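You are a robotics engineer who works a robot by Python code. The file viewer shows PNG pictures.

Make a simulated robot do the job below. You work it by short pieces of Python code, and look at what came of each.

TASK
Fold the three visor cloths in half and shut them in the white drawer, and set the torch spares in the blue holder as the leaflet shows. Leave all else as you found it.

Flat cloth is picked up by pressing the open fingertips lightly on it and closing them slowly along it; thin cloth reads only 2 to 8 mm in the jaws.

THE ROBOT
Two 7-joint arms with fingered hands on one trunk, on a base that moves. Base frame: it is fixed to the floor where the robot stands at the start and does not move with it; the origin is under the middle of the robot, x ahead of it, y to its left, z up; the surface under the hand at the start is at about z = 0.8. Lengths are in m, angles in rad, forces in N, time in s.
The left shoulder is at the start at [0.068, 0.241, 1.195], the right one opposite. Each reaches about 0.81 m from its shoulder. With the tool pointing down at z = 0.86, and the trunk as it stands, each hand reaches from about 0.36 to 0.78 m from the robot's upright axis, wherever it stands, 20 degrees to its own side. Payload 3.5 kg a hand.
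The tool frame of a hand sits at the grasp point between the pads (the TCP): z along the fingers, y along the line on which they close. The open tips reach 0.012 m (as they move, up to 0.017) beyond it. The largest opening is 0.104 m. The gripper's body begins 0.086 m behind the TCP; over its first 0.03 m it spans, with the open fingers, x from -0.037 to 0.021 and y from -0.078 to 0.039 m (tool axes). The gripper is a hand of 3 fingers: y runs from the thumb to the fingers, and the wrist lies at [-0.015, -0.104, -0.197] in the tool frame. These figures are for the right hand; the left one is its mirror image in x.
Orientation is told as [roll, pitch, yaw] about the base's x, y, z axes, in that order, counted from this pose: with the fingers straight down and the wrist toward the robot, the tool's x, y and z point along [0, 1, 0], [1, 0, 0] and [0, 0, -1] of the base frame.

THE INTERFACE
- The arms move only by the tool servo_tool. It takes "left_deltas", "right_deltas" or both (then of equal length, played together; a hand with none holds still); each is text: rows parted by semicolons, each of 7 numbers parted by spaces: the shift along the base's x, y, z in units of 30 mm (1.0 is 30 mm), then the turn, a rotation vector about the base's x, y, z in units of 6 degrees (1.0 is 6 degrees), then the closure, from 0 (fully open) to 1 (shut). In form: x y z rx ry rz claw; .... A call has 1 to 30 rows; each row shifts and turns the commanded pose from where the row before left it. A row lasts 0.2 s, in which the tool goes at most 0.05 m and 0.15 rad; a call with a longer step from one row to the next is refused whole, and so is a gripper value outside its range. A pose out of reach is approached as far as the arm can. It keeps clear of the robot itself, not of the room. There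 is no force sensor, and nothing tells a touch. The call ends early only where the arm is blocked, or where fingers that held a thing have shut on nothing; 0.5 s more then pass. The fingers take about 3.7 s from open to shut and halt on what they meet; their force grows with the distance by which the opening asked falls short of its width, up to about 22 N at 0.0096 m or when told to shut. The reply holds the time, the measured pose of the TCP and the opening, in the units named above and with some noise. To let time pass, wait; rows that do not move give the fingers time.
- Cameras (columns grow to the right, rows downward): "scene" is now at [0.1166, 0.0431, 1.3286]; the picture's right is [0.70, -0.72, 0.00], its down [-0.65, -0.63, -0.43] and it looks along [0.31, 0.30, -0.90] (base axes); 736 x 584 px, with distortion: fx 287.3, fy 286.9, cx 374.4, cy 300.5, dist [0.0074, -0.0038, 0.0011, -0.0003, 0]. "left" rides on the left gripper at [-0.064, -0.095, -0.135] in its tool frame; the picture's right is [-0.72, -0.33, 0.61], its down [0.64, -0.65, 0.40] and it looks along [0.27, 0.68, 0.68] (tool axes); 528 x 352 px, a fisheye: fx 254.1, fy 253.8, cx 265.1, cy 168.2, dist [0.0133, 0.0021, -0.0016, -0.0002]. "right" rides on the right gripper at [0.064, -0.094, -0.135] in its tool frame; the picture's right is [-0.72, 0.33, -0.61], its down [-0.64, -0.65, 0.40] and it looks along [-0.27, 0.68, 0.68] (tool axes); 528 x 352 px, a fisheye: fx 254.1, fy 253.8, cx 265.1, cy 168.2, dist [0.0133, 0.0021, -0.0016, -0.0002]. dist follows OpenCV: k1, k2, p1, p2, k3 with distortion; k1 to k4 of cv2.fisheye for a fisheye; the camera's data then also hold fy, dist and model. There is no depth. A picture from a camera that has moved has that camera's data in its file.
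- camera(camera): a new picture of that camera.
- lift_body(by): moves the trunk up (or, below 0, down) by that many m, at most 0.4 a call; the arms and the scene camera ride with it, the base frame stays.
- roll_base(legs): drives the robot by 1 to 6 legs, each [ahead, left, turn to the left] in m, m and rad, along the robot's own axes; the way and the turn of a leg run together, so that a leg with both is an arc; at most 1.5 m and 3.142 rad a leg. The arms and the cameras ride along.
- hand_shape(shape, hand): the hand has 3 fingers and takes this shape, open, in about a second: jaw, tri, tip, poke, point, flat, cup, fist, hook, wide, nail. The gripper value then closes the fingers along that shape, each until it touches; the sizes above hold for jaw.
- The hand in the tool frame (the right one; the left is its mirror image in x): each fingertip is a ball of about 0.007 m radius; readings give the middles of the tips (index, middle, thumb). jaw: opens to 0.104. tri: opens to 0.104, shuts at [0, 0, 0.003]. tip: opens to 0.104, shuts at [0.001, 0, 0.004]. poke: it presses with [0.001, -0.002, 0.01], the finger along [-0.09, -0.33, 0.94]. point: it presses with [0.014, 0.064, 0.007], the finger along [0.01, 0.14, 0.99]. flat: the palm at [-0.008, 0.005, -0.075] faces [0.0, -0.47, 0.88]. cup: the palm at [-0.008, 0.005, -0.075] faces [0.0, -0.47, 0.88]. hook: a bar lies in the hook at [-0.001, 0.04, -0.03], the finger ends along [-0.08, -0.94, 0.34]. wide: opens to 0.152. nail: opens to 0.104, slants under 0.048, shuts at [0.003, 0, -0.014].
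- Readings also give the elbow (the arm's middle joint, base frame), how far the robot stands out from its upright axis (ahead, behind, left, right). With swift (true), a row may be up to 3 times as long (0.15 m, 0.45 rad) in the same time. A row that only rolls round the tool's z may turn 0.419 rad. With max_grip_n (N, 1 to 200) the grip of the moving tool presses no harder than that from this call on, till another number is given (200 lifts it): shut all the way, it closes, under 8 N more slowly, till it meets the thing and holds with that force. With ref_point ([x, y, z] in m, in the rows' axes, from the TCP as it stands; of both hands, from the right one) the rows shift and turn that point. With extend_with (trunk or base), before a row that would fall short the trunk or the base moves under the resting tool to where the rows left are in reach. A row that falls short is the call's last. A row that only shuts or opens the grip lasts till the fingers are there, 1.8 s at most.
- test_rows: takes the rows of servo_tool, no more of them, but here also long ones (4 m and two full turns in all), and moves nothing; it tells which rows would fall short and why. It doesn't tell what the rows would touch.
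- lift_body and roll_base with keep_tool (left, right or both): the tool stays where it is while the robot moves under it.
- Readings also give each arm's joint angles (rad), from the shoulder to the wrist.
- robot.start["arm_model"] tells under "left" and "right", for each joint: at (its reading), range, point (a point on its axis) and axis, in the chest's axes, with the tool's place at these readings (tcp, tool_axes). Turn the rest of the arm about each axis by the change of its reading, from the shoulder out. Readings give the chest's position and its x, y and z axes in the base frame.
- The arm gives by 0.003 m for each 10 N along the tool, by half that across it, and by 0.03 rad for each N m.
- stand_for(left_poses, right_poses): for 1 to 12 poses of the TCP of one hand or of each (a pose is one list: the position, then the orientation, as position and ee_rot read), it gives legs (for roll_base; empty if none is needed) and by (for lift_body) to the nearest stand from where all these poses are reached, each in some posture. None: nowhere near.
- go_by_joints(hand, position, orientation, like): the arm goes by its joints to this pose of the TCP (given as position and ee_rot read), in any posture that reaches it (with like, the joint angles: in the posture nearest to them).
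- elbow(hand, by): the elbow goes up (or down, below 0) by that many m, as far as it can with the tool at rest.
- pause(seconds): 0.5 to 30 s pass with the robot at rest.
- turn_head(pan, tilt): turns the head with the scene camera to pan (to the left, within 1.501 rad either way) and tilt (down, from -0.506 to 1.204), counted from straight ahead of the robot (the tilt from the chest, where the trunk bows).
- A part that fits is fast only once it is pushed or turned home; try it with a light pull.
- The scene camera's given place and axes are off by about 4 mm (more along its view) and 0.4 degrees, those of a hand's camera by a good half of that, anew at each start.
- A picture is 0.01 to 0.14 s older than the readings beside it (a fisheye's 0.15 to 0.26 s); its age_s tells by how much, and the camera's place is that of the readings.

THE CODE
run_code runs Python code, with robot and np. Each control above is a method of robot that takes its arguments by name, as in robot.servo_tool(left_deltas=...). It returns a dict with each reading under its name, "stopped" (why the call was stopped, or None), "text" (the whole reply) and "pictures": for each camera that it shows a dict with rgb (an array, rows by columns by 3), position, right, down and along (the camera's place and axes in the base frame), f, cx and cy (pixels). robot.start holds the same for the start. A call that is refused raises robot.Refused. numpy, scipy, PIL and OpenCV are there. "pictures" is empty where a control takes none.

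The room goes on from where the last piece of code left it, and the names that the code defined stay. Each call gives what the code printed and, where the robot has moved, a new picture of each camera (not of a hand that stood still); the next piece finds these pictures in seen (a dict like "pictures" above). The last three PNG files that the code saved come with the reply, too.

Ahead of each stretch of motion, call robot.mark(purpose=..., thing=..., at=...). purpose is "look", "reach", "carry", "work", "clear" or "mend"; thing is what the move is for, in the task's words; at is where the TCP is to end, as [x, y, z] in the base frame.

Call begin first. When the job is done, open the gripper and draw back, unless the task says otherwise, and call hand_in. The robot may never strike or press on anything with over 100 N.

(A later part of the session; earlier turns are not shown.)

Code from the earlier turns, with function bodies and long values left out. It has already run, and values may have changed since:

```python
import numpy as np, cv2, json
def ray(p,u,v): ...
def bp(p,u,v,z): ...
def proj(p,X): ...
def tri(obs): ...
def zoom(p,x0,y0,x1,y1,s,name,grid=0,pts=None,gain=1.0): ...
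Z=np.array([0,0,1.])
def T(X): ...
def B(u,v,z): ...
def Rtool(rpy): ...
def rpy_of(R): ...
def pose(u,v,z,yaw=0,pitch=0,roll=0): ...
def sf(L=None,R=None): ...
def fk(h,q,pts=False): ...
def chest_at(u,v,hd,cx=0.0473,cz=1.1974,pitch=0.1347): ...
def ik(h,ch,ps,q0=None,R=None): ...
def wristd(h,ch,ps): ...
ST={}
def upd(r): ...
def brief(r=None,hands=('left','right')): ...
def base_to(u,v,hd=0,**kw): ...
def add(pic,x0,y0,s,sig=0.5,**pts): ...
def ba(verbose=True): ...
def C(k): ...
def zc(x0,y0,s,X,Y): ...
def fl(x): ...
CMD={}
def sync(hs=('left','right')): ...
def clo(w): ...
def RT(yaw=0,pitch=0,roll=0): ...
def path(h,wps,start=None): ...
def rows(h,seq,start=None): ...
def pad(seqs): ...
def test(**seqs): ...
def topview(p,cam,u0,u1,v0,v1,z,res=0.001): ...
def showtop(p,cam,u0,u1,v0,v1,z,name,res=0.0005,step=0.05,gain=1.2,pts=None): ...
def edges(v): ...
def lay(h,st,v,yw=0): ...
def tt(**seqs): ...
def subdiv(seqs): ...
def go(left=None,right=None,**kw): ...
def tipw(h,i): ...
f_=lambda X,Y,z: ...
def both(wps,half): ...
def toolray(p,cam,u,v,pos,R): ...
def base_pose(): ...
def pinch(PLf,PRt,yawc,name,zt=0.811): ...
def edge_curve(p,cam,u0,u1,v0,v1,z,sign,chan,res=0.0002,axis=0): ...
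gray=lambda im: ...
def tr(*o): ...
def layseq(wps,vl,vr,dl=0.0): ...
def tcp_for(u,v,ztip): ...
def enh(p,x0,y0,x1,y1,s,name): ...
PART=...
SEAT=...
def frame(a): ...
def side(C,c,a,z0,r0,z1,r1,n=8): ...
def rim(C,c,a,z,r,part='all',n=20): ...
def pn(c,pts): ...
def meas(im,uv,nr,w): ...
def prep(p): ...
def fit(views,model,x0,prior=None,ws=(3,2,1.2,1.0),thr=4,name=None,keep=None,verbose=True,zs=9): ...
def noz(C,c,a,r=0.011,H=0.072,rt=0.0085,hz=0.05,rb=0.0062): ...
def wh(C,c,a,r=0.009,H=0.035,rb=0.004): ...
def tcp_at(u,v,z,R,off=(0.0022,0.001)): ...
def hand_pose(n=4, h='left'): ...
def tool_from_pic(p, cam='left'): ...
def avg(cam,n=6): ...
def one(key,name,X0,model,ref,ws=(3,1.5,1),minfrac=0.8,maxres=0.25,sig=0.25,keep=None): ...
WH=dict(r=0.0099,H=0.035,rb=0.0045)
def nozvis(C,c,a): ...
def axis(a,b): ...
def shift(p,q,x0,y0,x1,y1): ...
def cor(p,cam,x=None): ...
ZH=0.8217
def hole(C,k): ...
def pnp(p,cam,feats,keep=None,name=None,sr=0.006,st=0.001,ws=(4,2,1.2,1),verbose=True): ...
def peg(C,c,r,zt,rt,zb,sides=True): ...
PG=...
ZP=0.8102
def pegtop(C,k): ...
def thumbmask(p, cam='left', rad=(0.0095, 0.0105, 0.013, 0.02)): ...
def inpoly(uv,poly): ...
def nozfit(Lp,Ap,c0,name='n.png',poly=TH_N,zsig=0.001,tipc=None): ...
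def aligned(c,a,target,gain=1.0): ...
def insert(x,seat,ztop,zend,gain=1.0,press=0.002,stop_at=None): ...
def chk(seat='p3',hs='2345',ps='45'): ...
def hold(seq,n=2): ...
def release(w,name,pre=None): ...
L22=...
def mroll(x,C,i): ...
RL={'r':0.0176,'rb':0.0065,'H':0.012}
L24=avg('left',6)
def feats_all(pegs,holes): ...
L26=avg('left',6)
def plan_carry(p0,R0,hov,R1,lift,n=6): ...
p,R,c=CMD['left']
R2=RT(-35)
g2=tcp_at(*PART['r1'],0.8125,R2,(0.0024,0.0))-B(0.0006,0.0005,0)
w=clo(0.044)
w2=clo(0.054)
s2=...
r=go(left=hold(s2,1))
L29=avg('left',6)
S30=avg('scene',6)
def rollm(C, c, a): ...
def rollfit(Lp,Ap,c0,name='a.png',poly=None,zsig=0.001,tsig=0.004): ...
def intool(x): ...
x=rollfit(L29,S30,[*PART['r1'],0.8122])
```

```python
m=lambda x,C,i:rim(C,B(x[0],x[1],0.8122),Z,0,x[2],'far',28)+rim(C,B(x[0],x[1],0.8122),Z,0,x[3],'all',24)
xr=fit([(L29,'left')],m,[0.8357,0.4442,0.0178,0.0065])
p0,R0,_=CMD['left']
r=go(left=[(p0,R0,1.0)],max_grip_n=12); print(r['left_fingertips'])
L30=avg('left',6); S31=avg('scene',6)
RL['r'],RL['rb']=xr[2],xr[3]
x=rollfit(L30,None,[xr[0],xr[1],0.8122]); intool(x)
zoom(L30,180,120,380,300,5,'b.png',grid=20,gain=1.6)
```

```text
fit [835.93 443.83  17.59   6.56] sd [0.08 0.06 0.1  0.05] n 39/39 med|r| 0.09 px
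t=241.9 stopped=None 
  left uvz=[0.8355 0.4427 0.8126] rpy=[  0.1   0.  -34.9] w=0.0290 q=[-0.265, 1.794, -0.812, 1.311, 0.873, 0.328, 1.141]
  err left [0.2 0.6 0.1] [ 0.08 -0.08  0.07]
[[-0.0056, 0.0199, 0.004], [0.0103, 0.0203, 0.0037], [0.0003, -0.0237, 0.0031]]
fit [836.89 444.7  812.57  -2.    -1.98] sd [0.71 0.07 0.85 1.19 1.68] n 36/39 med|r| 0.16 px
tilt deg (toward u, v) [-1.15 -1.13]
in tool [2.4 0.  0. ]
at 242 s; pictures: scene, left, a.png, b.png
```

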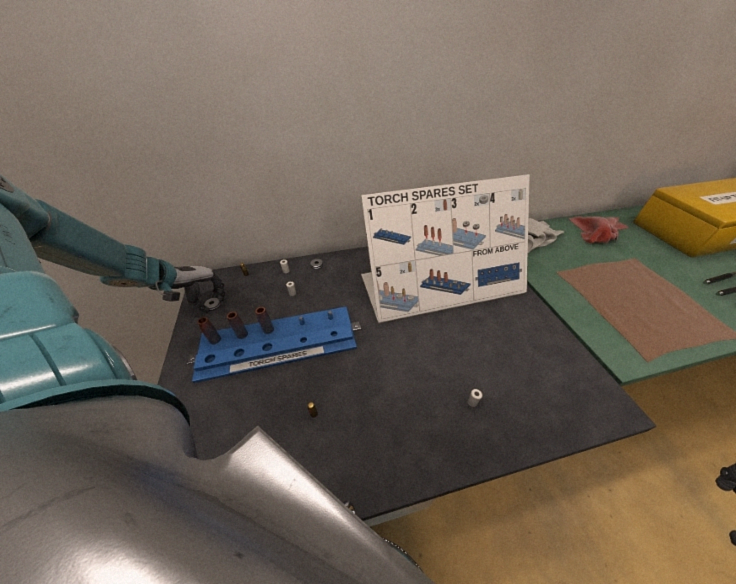

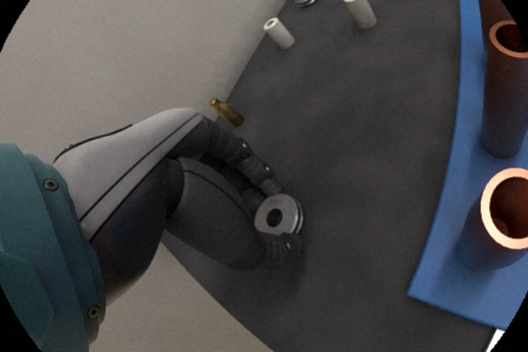

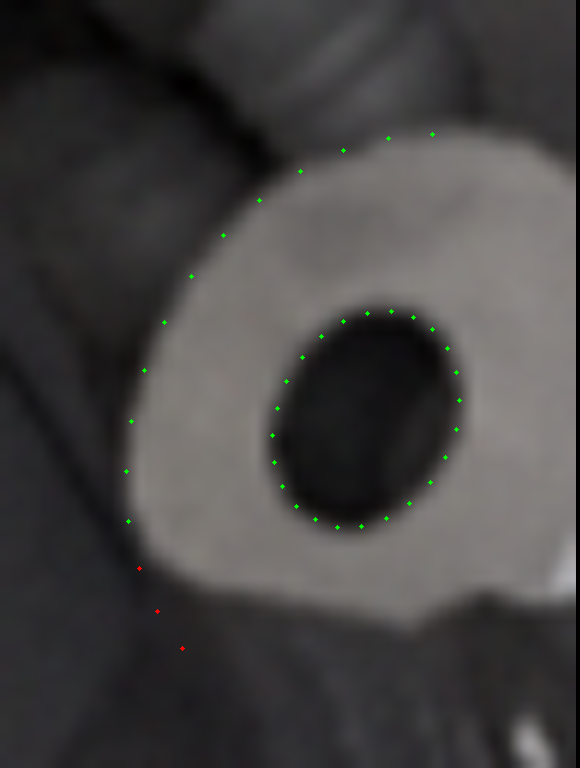

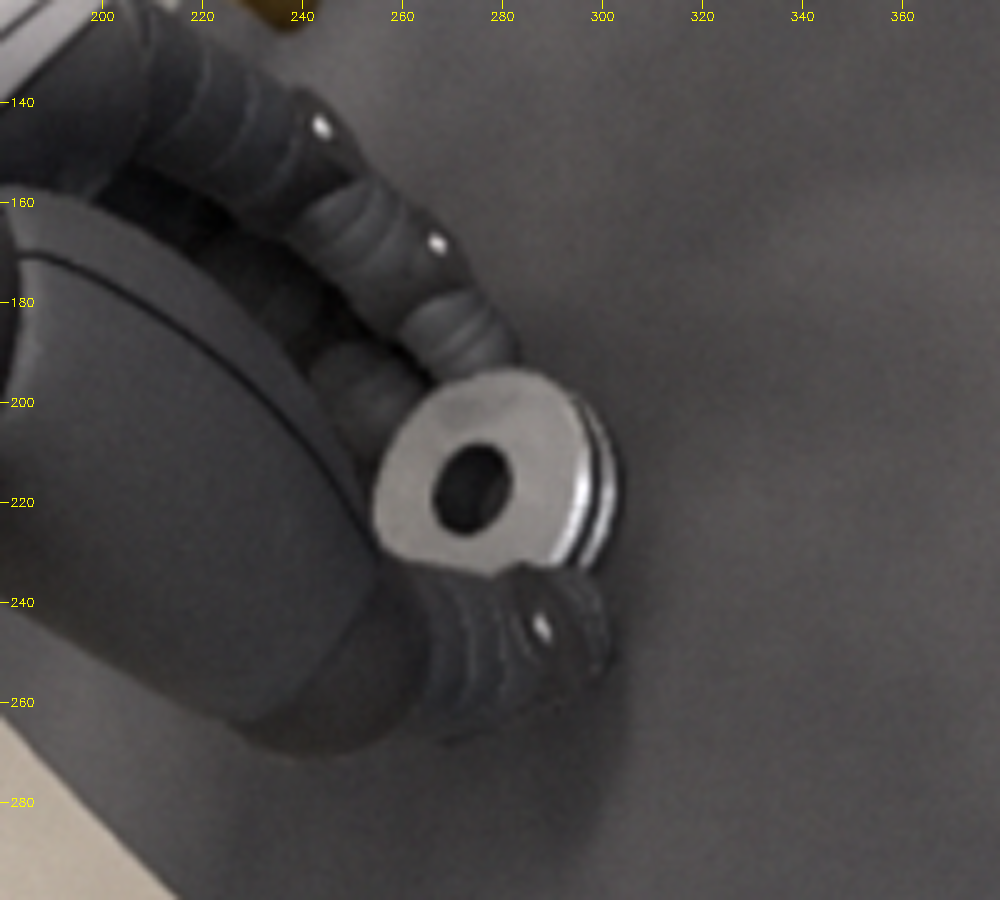

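```python
R1=R0; hov=tcp_at(*SEAT['p4'],0.8125+0.0317+0.008,R1,(0.0024,0.0))-B(0.0007,0.0003,0)
seq=path('left',[(3,p0+0.03*Z,None,1.0),(3,B(0.825,0.385,0.875),None,1.0),(3,B(0.795,0.285,0.88),None,1.0),(2,B(0.755,0.235,0.874),None,1.0),(4,hov,R1,1.0)])
print(np.array([T(q[0]) for q in seq])); t=tt(left=seq+[(hov-0.032*Z,R1,1.0)]); print(t)
if 'every' in t:
    robot.mark(purpose="carry", thing="steel roll (torch spare)", at=list(hov-0.03*Z))
    r=go(left=hold(seq,2))
    L31=avg('left',6); S32=avg('scene',6)
    pnp(L31,'left',feats_all(['p5'],['h2','h3','h4','h5']))
    pnp(S32,'scene',feats_all(['p5'],['h1','h2','h3','h4','h5']))
    x=rollfit(L31,S32,[*SEAT['p4'],r['left_position'][2]],zsig=0.0005); print((x[:2]-SEAT['p4'])*1000); intool(x)
    zoom(L31,0,0,528,352,2.0,'b.png',grid=50,gain=1.3)
```

```text
[[0.8353 0.4421 0.8206]
 [0.8353 0.4421 0.8314]
 [0.8353 0.4421 0.8425]
 [0.8338 0.4327 0.8549]
 [0.83   0.4106 0.8676]
 [0.825  0.385  0.875 ]
 [0.818  0.3546 0.8776]
 [0.8077 0.3181 0.8793]
 [0.795  0.285  0.88  ]
 [0.7756 0.2547 0.8779]
 [0.755  0.235  0.874 ]
 [0.7393 0.2291 0.869 ]
 [0.7247 0.225  0.8626]
 [0.7126 0.2222 0.8564]
 [0.7041 0.2201 0.8522]]
every row is in reach
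t=245.5 stopped=None 
  left uvz=[0.7046 0.2207 0.853 ] rpy=[  0.    0.  -34.9] w=0.0283 q=[0.194, 1.674, -0.688, 2.133, 0.506, -0.705, 1.417]
  err left [0.5 0.6 0.8] [0.   0.   0.07]
pnp left [-0.05  0.14  0.04] [0.18 0.28 1.15] n 70/112 med 0.22
pnp scene [0.01 0.01 0.04] [ 0.18 -0.04  0.  ] n 136/136 med 0.16
fit [705.11 222.86 853.26   1.45  -2.79] sd [0.45 0.08 0.53 0.97 1.66] n 73/78 med|r| 0.14 px
tilt deg (toward u, v) [ 0.83 -1.6 ]
[-1.04987107  0.45861158]
in tool [ 2.1 -0.8 -0.3]
at 246 s; pictures: scene, left, a.png, b.png
```

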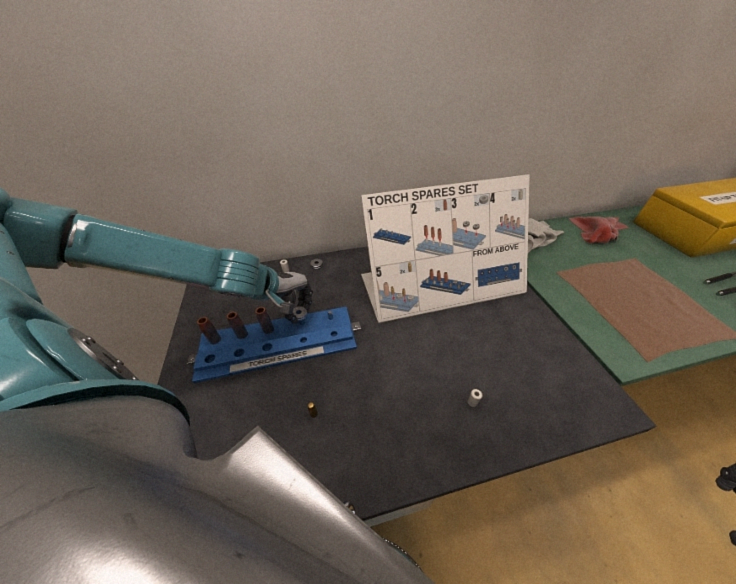

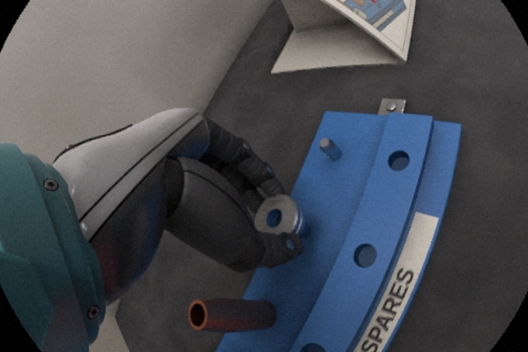

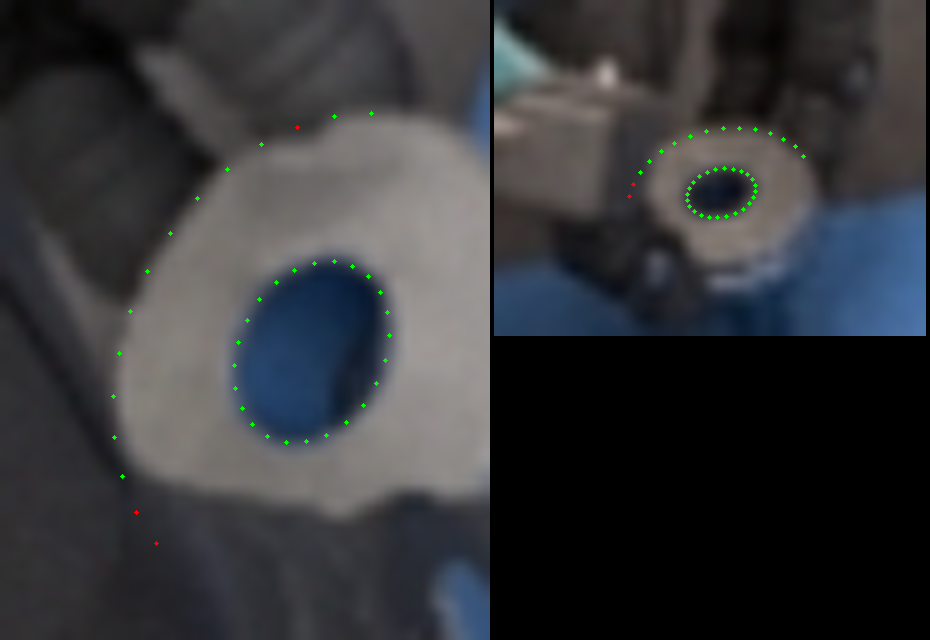

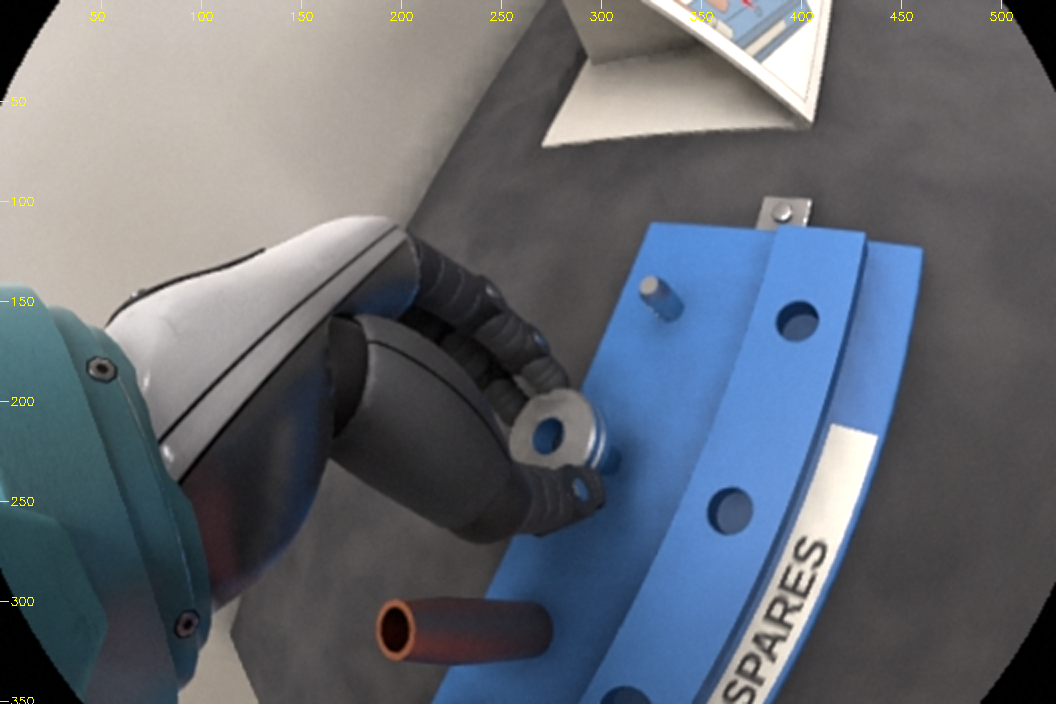

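```python
xx=np.array([SEAT['p4'][0]-0.0007,SEAT['p4'][1]+0.0004,0.8526-0.012,0,0])
robot.mark(purpose="carry", thing="steel roll (torch spare)", at=list(CMD['left'][0]-0.03*Z))
r,up=insert(xx,'p4',PG['p4'][1],ZP,gain=0.0,press=0.001)
L32=avg('left',4); S33=avg('scene',4)
x=rollfit(L32,S33,[*SEAT['p4'],ZP+0.012],zsig=0.002); print((x[:2]-SEAT['p4'])*1000); intool(x)
zoom(L32,180,120,380,300,5,'b.png',grid=20,gain=1.6)
```

```text
t=247.4 stopped=None 
  left uvz=[0.7056 0.2202 0.8224] rpy=[  0.   -0.1 -34.9] w=0.0285 q=[0.175, 1.576, -0.703, 2.066, 0.433, -0.705, 1.405]
  err left [0.9 0.5 1.6] [-0.08 -0.08  0.07]
fit [707.17 222.19 821.53  -2.38  -3.23] sd [1.01 0.11 1.19 1.57 1.66] n 71/78 med|r| 0.32 px
tilt deg (toward u, v) [-1.36 -1.85]
[ 1.01118054 -0.21109455]
in tool [2.5 0.1 0.9]
at 247 s; pictures: scene, left, a.png, b.png
```

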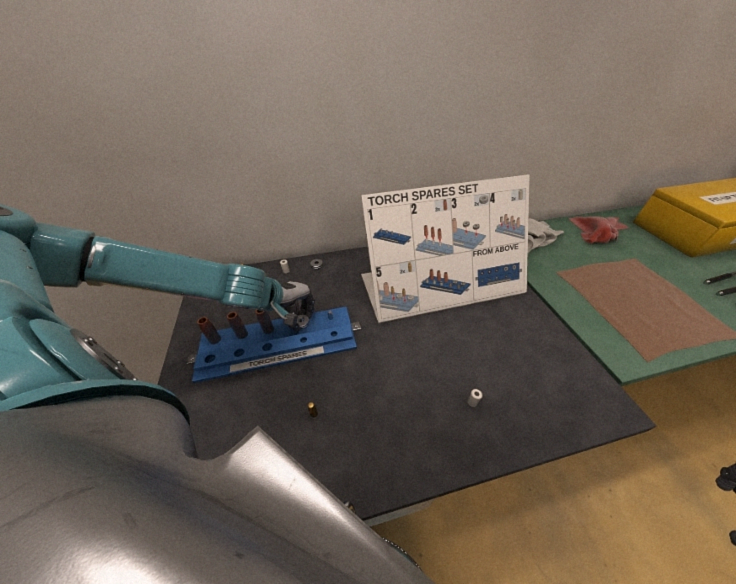

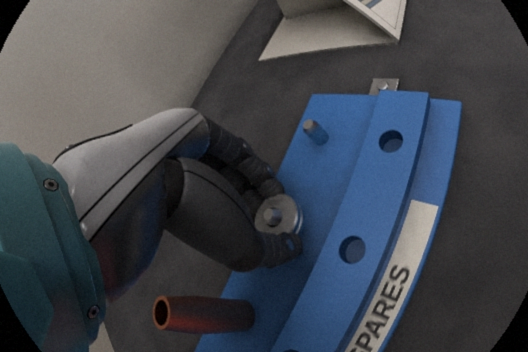

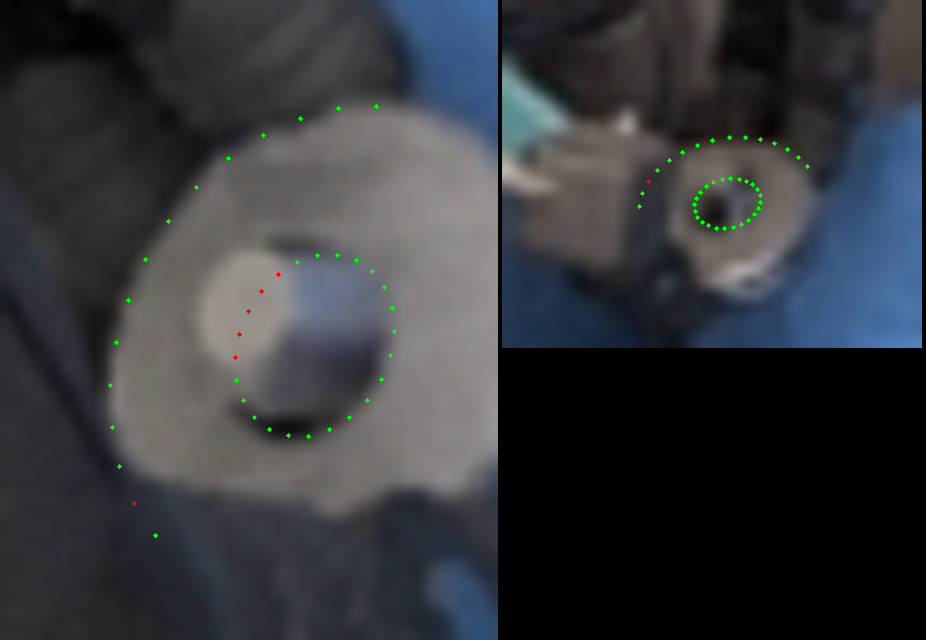

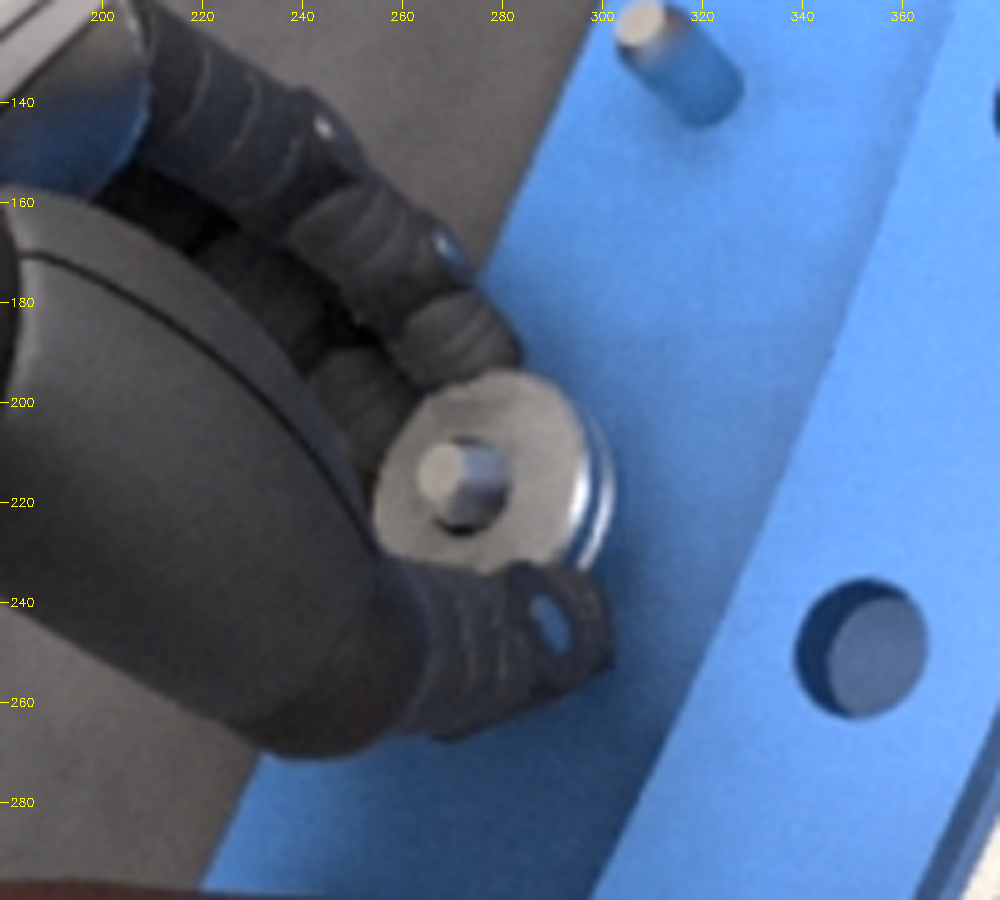

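```python
showtop(L26,'left',0.88,1.04,0.08,0.34,0.8002,'a.png',res=0.0003,step=0.02,gain=1.5,pts=[PART['r2'],PART['w2']])
p,R,c=CMD['left']
w=clo(0.046); w2=clo(0.050)
for yaw in(-25,-30,-35):
    R2=RT(yaw); g2=tcp_at(*PART['r2'],0.8125,R2,(0.0024,0.0))-B(0.0006,0.0005,0)
    s2=path('left',[(3,p+0.03*Z,None,w),(2,p+0.046*Z+(g2-p)*[0.14,0.14,0],None,w),(5,g2+0.05*Z+(p-g2)*[0.1,0.1,0],R2,w2),(3,g2+0.02*Z,None,w2),(3,g2,None,w2)],start=(p,R,w))
    print(yaw,tt(left=s2))
```

```text
-25 every row is in reach
-30 every row is in reach
-35 every row is in reach
at 247 s; pictures: scene, a.png
```

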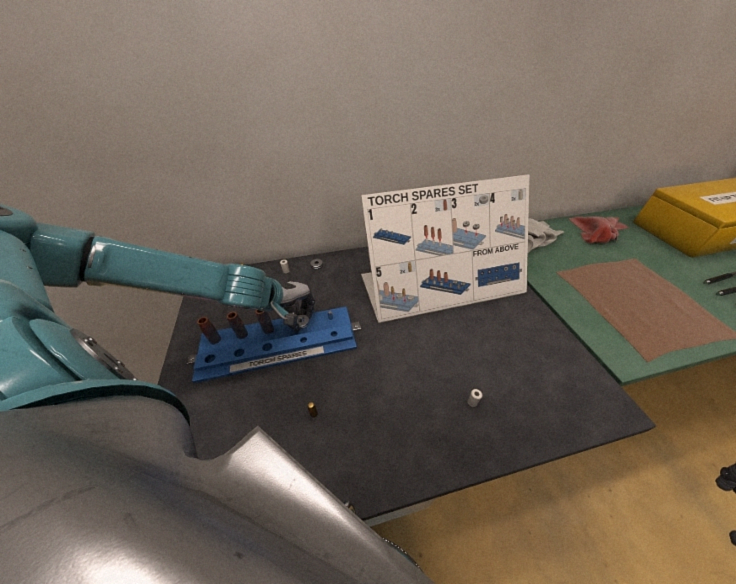

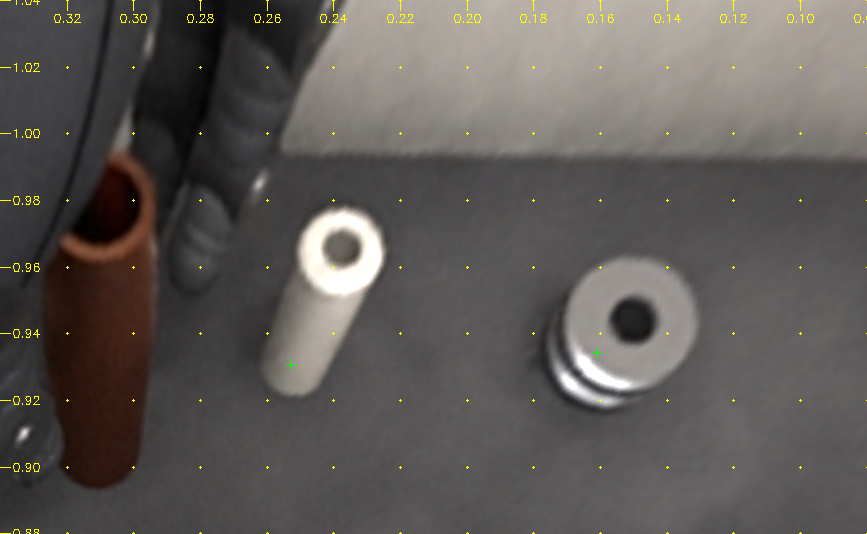

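```python
cl=cor(L29,'left'); cs=cor(S30,'scene'); Pt=B(0.8356,0.4424,0.8127); Rt=RT(-34.9)
for a,b in(((239.8,138.3),(222.8,283.0)),((261.5,158.2),(225.0,290.0)),((292.5,257.3),(199.0,309.2)),((201,114),(211.5,272))):
    X,e=tri([(cl,*a),(cs,*b)]); print((Rt.T@(X-Pt)*1000).round(1),e)
# outer silhouette of the index finger, laid on the plane x=-0.007 of the tool
for q in((205,116),(225,126),(240,134),(252,148),(266,158),(277,178)):
    d=ray(cl,*q); o=np.array(cl['position']); ot=Rt.T@(o-Pt); dt=Rt.T@d; s=(-0.010-ot[0])/dt[0]; print(q,((ot+s*dt)*1000).round(1))
for q in((212.5,271),(217,275),(222,279),(225.5,284),(227,290),(226.5,295)):
    d=ray(cs,*q); o=np.array(cs['position']); ot=Rt.T@(o-Pt); dt=Rt.T@d; s=(-0.010-ot[0])/dt[0]; print('s',q,((ot+s*dt)*1000).round(1))
```

```text
[-16.6  40.9 -38. ] [array([0.7, 0.3]), array([-0.1, -0.2])]
[-14.3  38.7 -13.3] [array([0.1, 0.1]), array([-0., -0.])]
[ -6.9 -42.3 -19.1] [array([0.4, 1. ]), array([ 0.2, -0.2])]
[-18.1  26.9 -82.2] [array([-6.7, -1. ]), array([0.9, 1.3])]
(205, 116) [-10.   56.2 -61.6]
(225, 126) [-10.   63.4 -40. ]
(240, 134) [-10.   68.9 -21.2]
(252, 148) [-10.   57.6 -11.2]
(266, 158) [-10.   57.2   7. ]
(277, 178) [-10.   33.1   8.2]
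s (212.5, 271) [-10.   35.3 -80.5]
s (217, 275) [-10.   41.2 -62.6]
s (222, 279) [-10.   48.5 -42.8]
s (225.5, 284) [-10.   51.  -22.9]
s (227, 290) [-10.   46.8  -4.4]
s (226.5, 295) [-10.   38.6   7. ]
at 247 s; pictures: none, as the robot has not moved
```

```python
R2=RT(-33); g2=tcp_at(*PART['r2'],0.8125,R2,(0.0024,0.0))-B(0.0010,0.0005,0)
s2=path('left',[(3,p+0.03*Z,None,w),(2,p+0.046*Z+(g2-p)*[0.14,0.14,0],None,w),(5,g2+0.05*Z+(p-g2)*[0.1,0.1,0],R2,w2),(3,g2+0.02*Z,None,w2),(3,g2,None,w2)],start=(p,R,w))
robot.mark(purpose="clear", thing="steel roll (torch spare)", at=list(p+0.04*Z))
r=go(left=[(p,R,w)],quiet=True); print(r['left_width'],r['stopped'])
robot.mark(purpose="reach", thing="steel roll (torch spare)", at=list(g2))
r=go(left=hold(s2,1)); print(r['left_fingertips'])
L33=avg('left',6); S34=avg('scene',6)
x=rollfit(L33,None,[*PART['r2'],0.8122],zsig=0.0001,tsig=0.0005); intool(x)
zoom(S34,260,220,380,350,7,'c.png',grid=10,gain=1.5)
```

```text
0.0499 None
STOPPED t: 249.6
left_position: [0.7359, 0.0591, 0.838]
left_ee_rot: [0.002, 0.0, -0.833]
left_width: 0.0444
left_shape: jaw
left_fingertips: [[-0.0059, 0.03, 0.0059], [0.0109, 0.0305, 0.0042], [0.0005, -0.0325, 0.0032]]
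left_joint angles: [0.182, 1.627, -0.696, 2.103, 0.468, -0.707, 1.415]
left_elbow: [0.68, 0.376, 1.195]
right_position: [0.1114, -0.2852, 0.9499]
right_ee_rot: [0.002, -0.141, -0.946]
right_width: 0.0384
right_shape: jaw
right_fingertips: [[0.0056, 0.0274, 0.0043], [-0.0114, 0.0275, 0.0044], [0.0, -0.0279, 0.0033]]
right_joint angles: [1.272, 1.395, -1.407, 2.485, 0.602, -1.063, 1.169]
right_elbow: [-0.254, -0.159, 1.166]
left joints allow a turn about the tool's z of: [0.349, -2.094]
trunk travel left (down, up): [-0.292, 0.462]
robot x, y, heading: [0.1573, 0.2079, -1.097]
stands out: [0.48, 0.24, 0.61, 0.6]
chest position: [0.1773, 0.1672, 1.198]
chest axes: [[0.4499, -0.883, -0.1337], [0.891, 0.454, 0.0001], [0.0606, -0.1192, 0.991]]
head pan, tilt: [0.621, 0.799]
stopped in row 2 (left hand): the held thing left the tool; the commanded pose is now the measured one
t=249.6 stopped=stopped in row 2 (left hand): the held thing left the tool; the commanded pose is now the measured one 
  left uvz=[0.7045 0.2207 0.838 ] rpy=[  0.1   0.  -34.9] w=0.0444 q=[0.182, 1.627, -0.696, 2.103, 0.468, -0.707, 1.415]
  err left [0. 0. 0.] [0. 0. 0.]
[[-0.0059, 0.03, 0.0059], [0.0109, 0.0305, 0.0042], [0.0005, -0.0325, 0.0032]]
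fit [ 9.4790e+02  1.6331e+02  8.1220e+02  5.0000e-02 -2.0000e-02] sd [0.57 0.49 0.1  0.5  0.5 ] n 17/39 med|r| 0.21 px
tilt deg (toward u, v) [ 0.03 -0.01]
in tool [ 92.3 232.4  26. ]
at 250 s; pictures: scene, left, a.png, c.png
```

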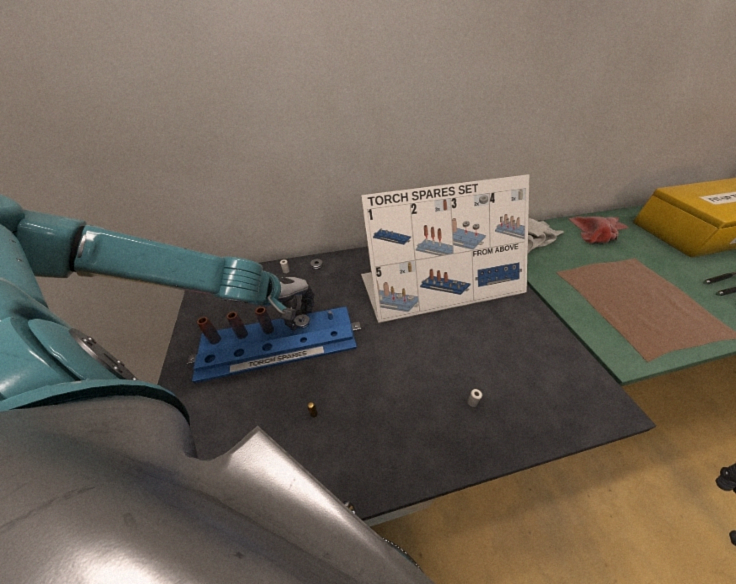

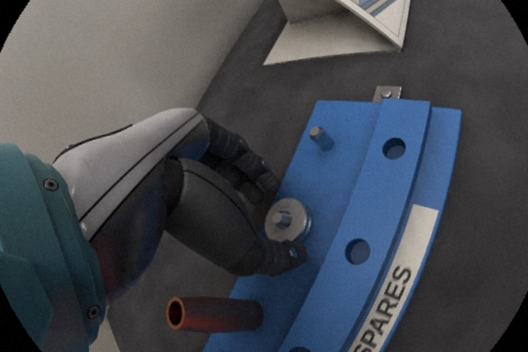

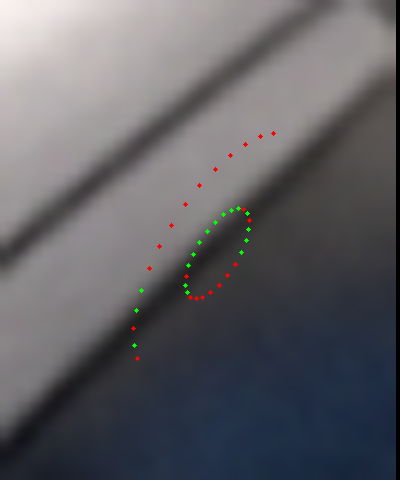

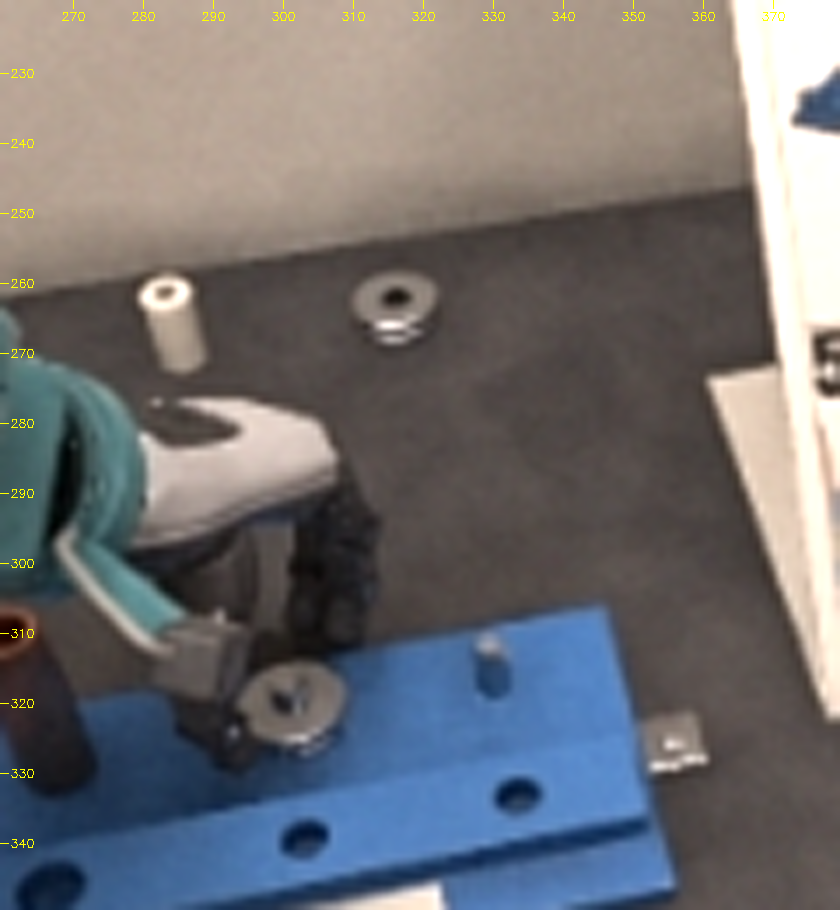

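```python
p,R,c=CMD['left']
s2=path('left',[(3,p+0.03*Z+(g2-p)*[0.12,0.12,0],None,w),(5,g2+0.05*Z+(p-g2)*[0.1,0.1,0],R2,w2),(3,g2+0.02*Z,None,w2),(3,g2,None,w2)])
print(np.array([T(q[0]) for q in s2])[:5])
robot.mark(purpose="reach", thing="steel roll (torch spare)", at=list(g2))
r=go(left=hold(s2,1)); print(r['left_fingertips'])
L33=avg('left',6); S34=avg('scene',6)
x=rollfit(L33,None,[*PART['r2'],0.8122],zsig=0.0001,tsig=0.0005); intool(x)
zoom(S34,260,220,380,350,7,'c.png',grid=10,gain=1.5)
```

```text
[[0.711  0.2189 0.8484]
 [0.7198 0.2165 0.8616]
 [0.7318 0.2132 0.868 ]
 [0.7572 0.2062 0.8678]
 [0.7986 0.1949 0.8671]]
t=252.8 stopped=None 
  left uvz=[0.9316 0.1581 0.8126] rpy=[ -0.1   0.  -32.9] w=0.0490 q=[0.922, 0.84, -0.55, 0.728, 0.997, -0.794, -0.044]
  err left [-0.5 -0.2  0.1] [-0.08  0.08  0.08]
[[-0.0057, 0.0309, 0.0039], [0.0116, 0.0321, 0.004], [-0.0001, -0.0327, 0.003]]
fit [ 9.3334e+02  1.6033e+02  8.1221e+02 -2.9000e-01  4.0000e-02] sd [0.12 0.07 0.1  0.5  0.47] n 39/39 med|r| 0.14 px
tilt deg (toward u, v) [-0.17  0.02]
in tool [2.8 0.3 0.4]
at 253 s; pictures: scene, left, a.png, c.png
```

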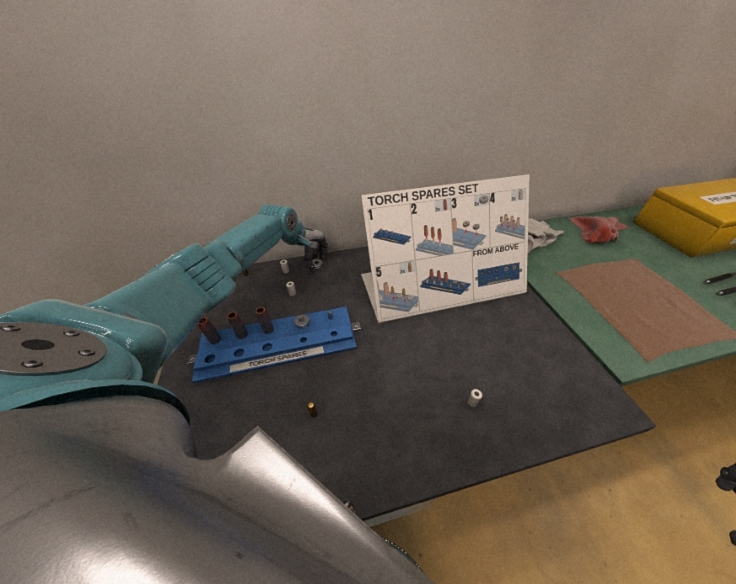

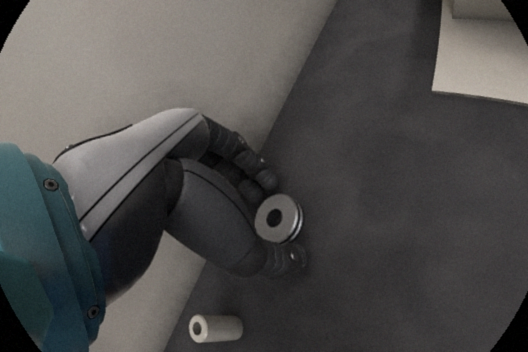

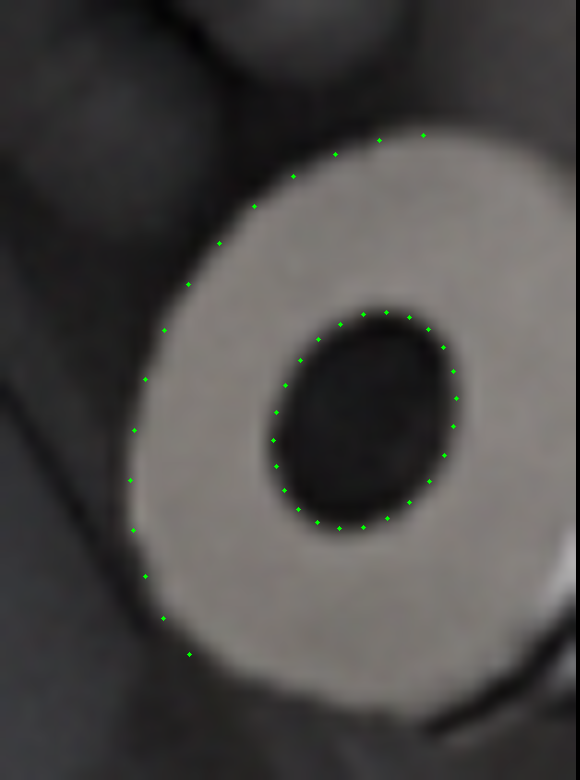

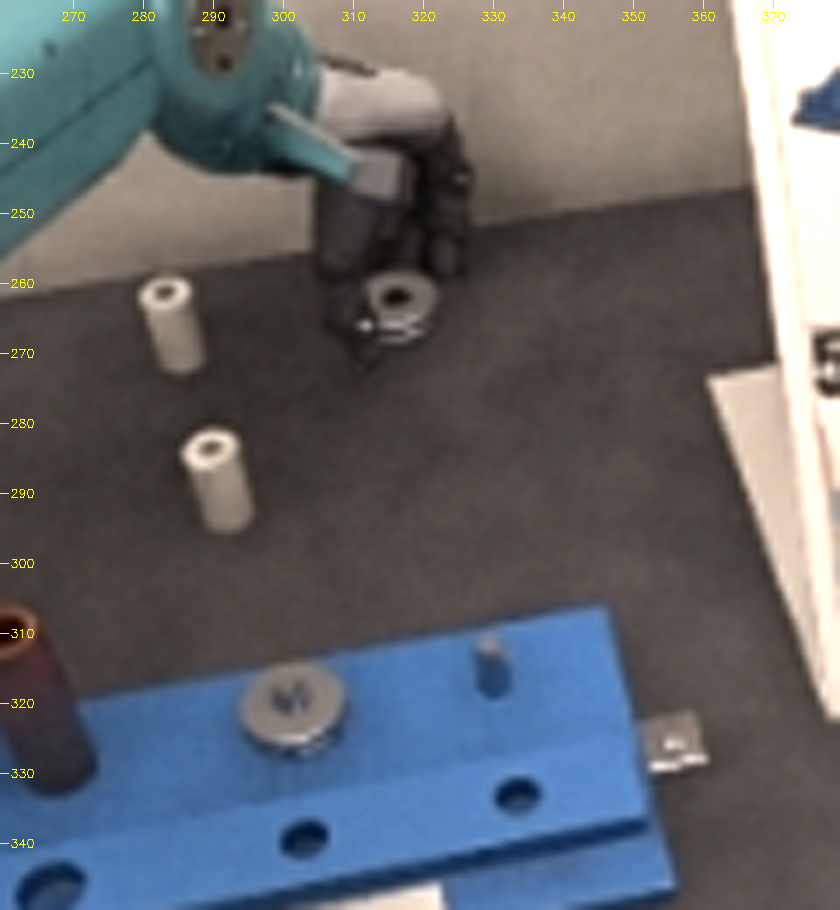

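```python
print(T(ST['left_elbow']))
p0,R0,_=CMD['left']; R1=R0
hov=tcp_at(*SEAT['p5'],0.8125+0.0317+0.008,R1,(0.0024,-0.0003))-B(0.0005,0.0005,0)
seq=path('left',[(3,p0+0.028*Z+(hov-p0)*[0.03,0.03,0],None,1.0),(3,p0+0.05*Z+(hov-p0)*[0.3,0.3,0],None,1.0),(7,hov,R1,1.0)],start=(p0,R0,1.0))
t=tt(left=seq+[(hov-0.032*Z,R1,1.0)]); print(t)
if 'every' in t:
  r=go(left=[(p0,R0,1.0)],max_grip_n=12,quiet=True); print(r['left_width'],r['left_fingertips'])
  if 0.026<r['left_width']<0.034:
    robot.mark(purpose="carry", thing="steel roll (torch spare)", at=list(hov-0.03*Z))
    r=go(left=hold(seq,2))
    L34=avg('left',6); S35=avg('scene',6)
    x=rollfit(L34,None,[*SEAT['p5'],r['left_position'][2]-0.0003],zsig=0.0004); print((x[:2]-SEAT['p5'])*1000); intool(x)
    L34c=dict(L34); pnp(L34c,'left',feats_all([],['h4','h5']))
    x2=rollfit(L34c,None,[*SEAT['p5'],r['left_position'][2]-0.0003],zsig=0.0004); print((x2[:2]-SEAT['p5'])*1000)
    zoom(L34,0,0,528,352,2.0,'b.png',grid=50,gain=1.3)
```

```text
[0.6058 0.3489 1.063 ]
every row is in reach
0.0306 [[-0.0056, 0.0212, 0.0036], [0.0112, 0.0213, 0.0044], [0.0003, -0.0236, 0.0027]]
t=257.5 stopped=None 
  left uvz=[0.7035 0.1497 0.8521] rpy=[  0.   -0.1 -32.9] w=0.0297 q=[0.298, 1.271, -0.503, 2.066, 0.574, -1.086, 1.11]
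  err left [-0.4 -0.  -0.1] [-0.08 -0.08  0.08]
fit [705.85 151.86 851.88  -1.22  -4.4 ] sd [0.35 0.08 0.4  1.08 2.25] n 36/39 med|r| 0.18 px
tilt deg (toward u, v) [-0.7  -2.52]
[ 0.34226869 -0.53761346]
in tool [3.1 0.8 0.2]
pnp left [-0.27 -0.07 -0.  ] [-0.02  0.02  1.6 ] n 37/48 med 0.26
fit [ 7.0592e+02  1.5245e+02  8.5183e+02 -1.5000e-01 -4.3800e+00] sd [0.34 0.07 0.39 1.05 2.18] n 36/39 med|r| 0.18 px
tilt deg (toward u, v) [-0.09 -2.51]
[0.41776409 0.05156545]
at 258 s; pictures: scene, left, a.png, b.png
```

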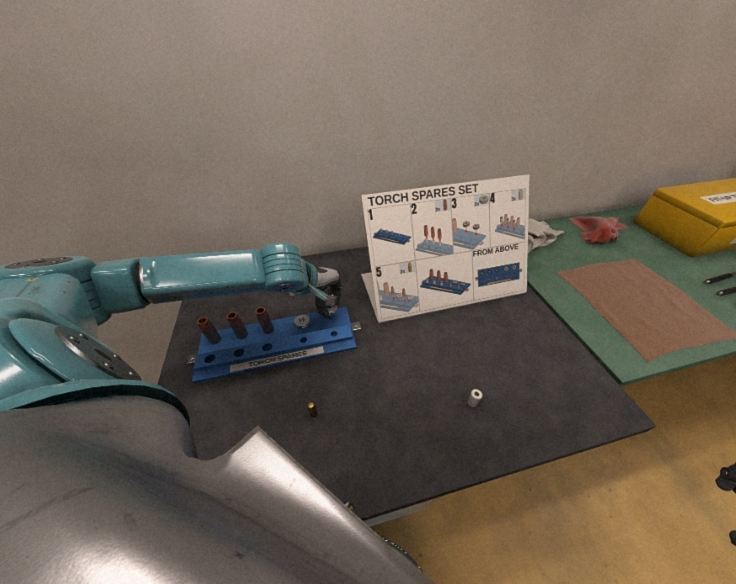

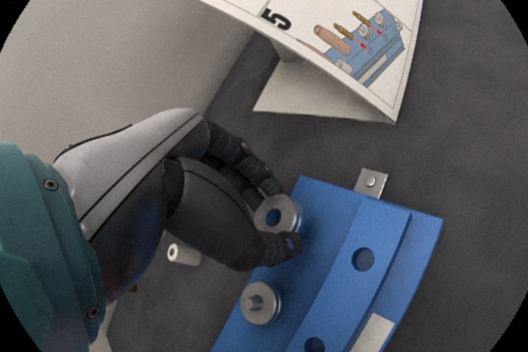

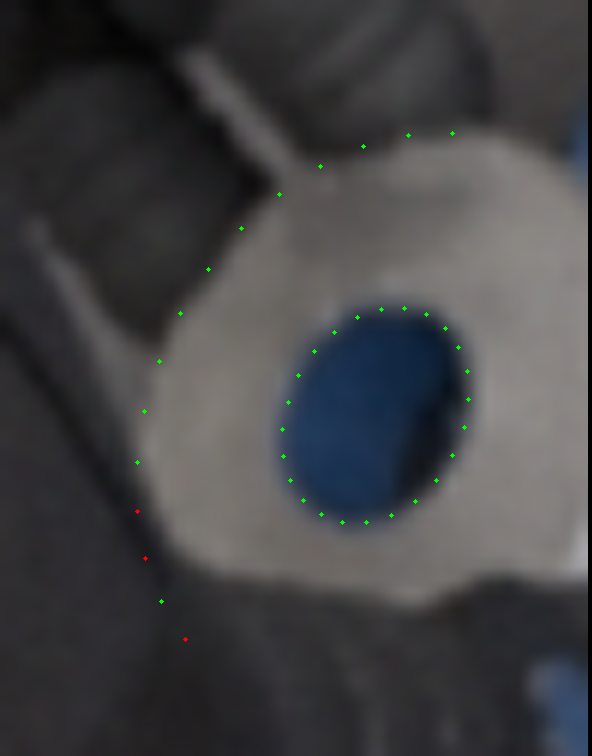

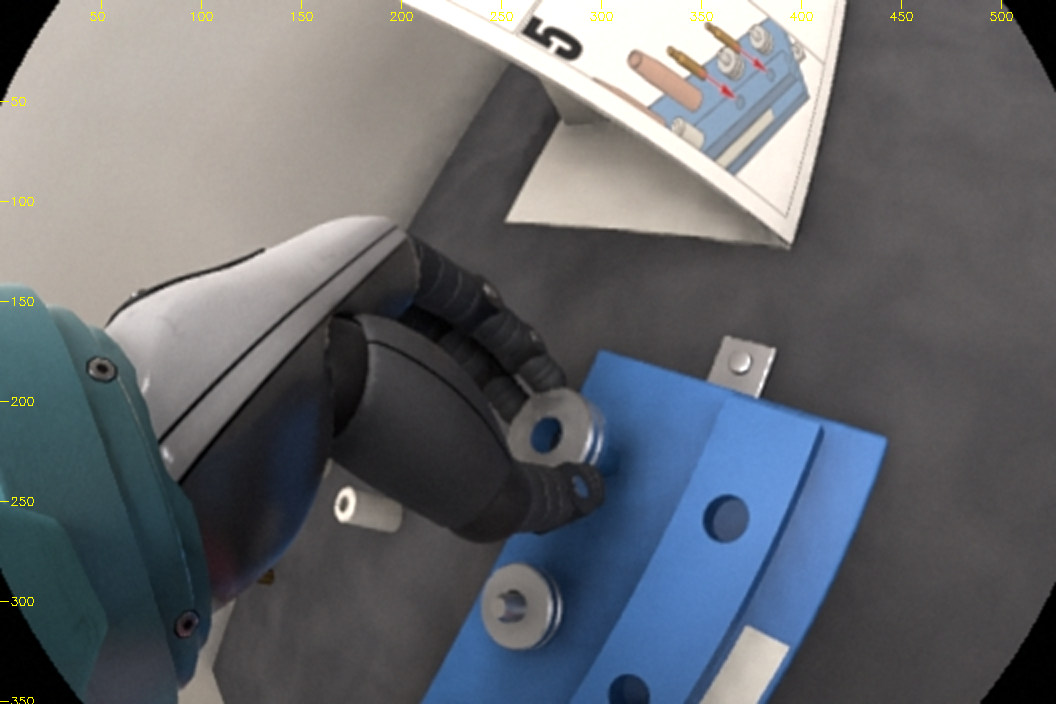

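```python
xx=np.array([SEAT['p5'][0]+0.0002,SEAT['p5'][1]-0.0002,0.8518-0.012,0,0])
robot.mark(purpose="carry", thing="steel roll (torch spare)", at=list(CMD['left'][0]-0.03*Z))
r,up=insert(xx,'p5',PG['p5'][1],ZP,gain=0.0,press=0.0)
L35=avg('left',4); S36=avg('scene',4)
zoom(L35,180,120,380,330,4.5,'b.png',grid=20,gain=1.6)
def mwh(x,C,i): return wh(C,B(x[0],x[1],0.8002),Z,**WH)
for k,vs in(('w1',[(L26,'left'),(L22,'left'),(S34,'scene')]),('w2',[(L26,'left'),(L33,'left'),(S34,'scene')])):
    x=fit(vs,mwh,PART[k],name=k+'.png'); PART[k]=tuple(x)
```

```text
t=259.5 stopped=None 
  left uvz=[0.7036 0.1501 0.8225] rpy=[  0.    0.  -32.9] w=0.0297 q=[0.269, 1.215, -0.529, 2.007, 0.503, -1.038, 1.11]
  err left [-0.1  0.2 -0.1] [-0.    0.    0.08]
fit [829.44 239.76] sd [0.05 0.05] n 186/189 med|r| 0.22 px
fit [930.94 252.35] sd [0.06 0.05] n 186/189 med|r| 0.24 px
at 259 s; pictures: scene, left, b.png, w1.png, w2.png
```

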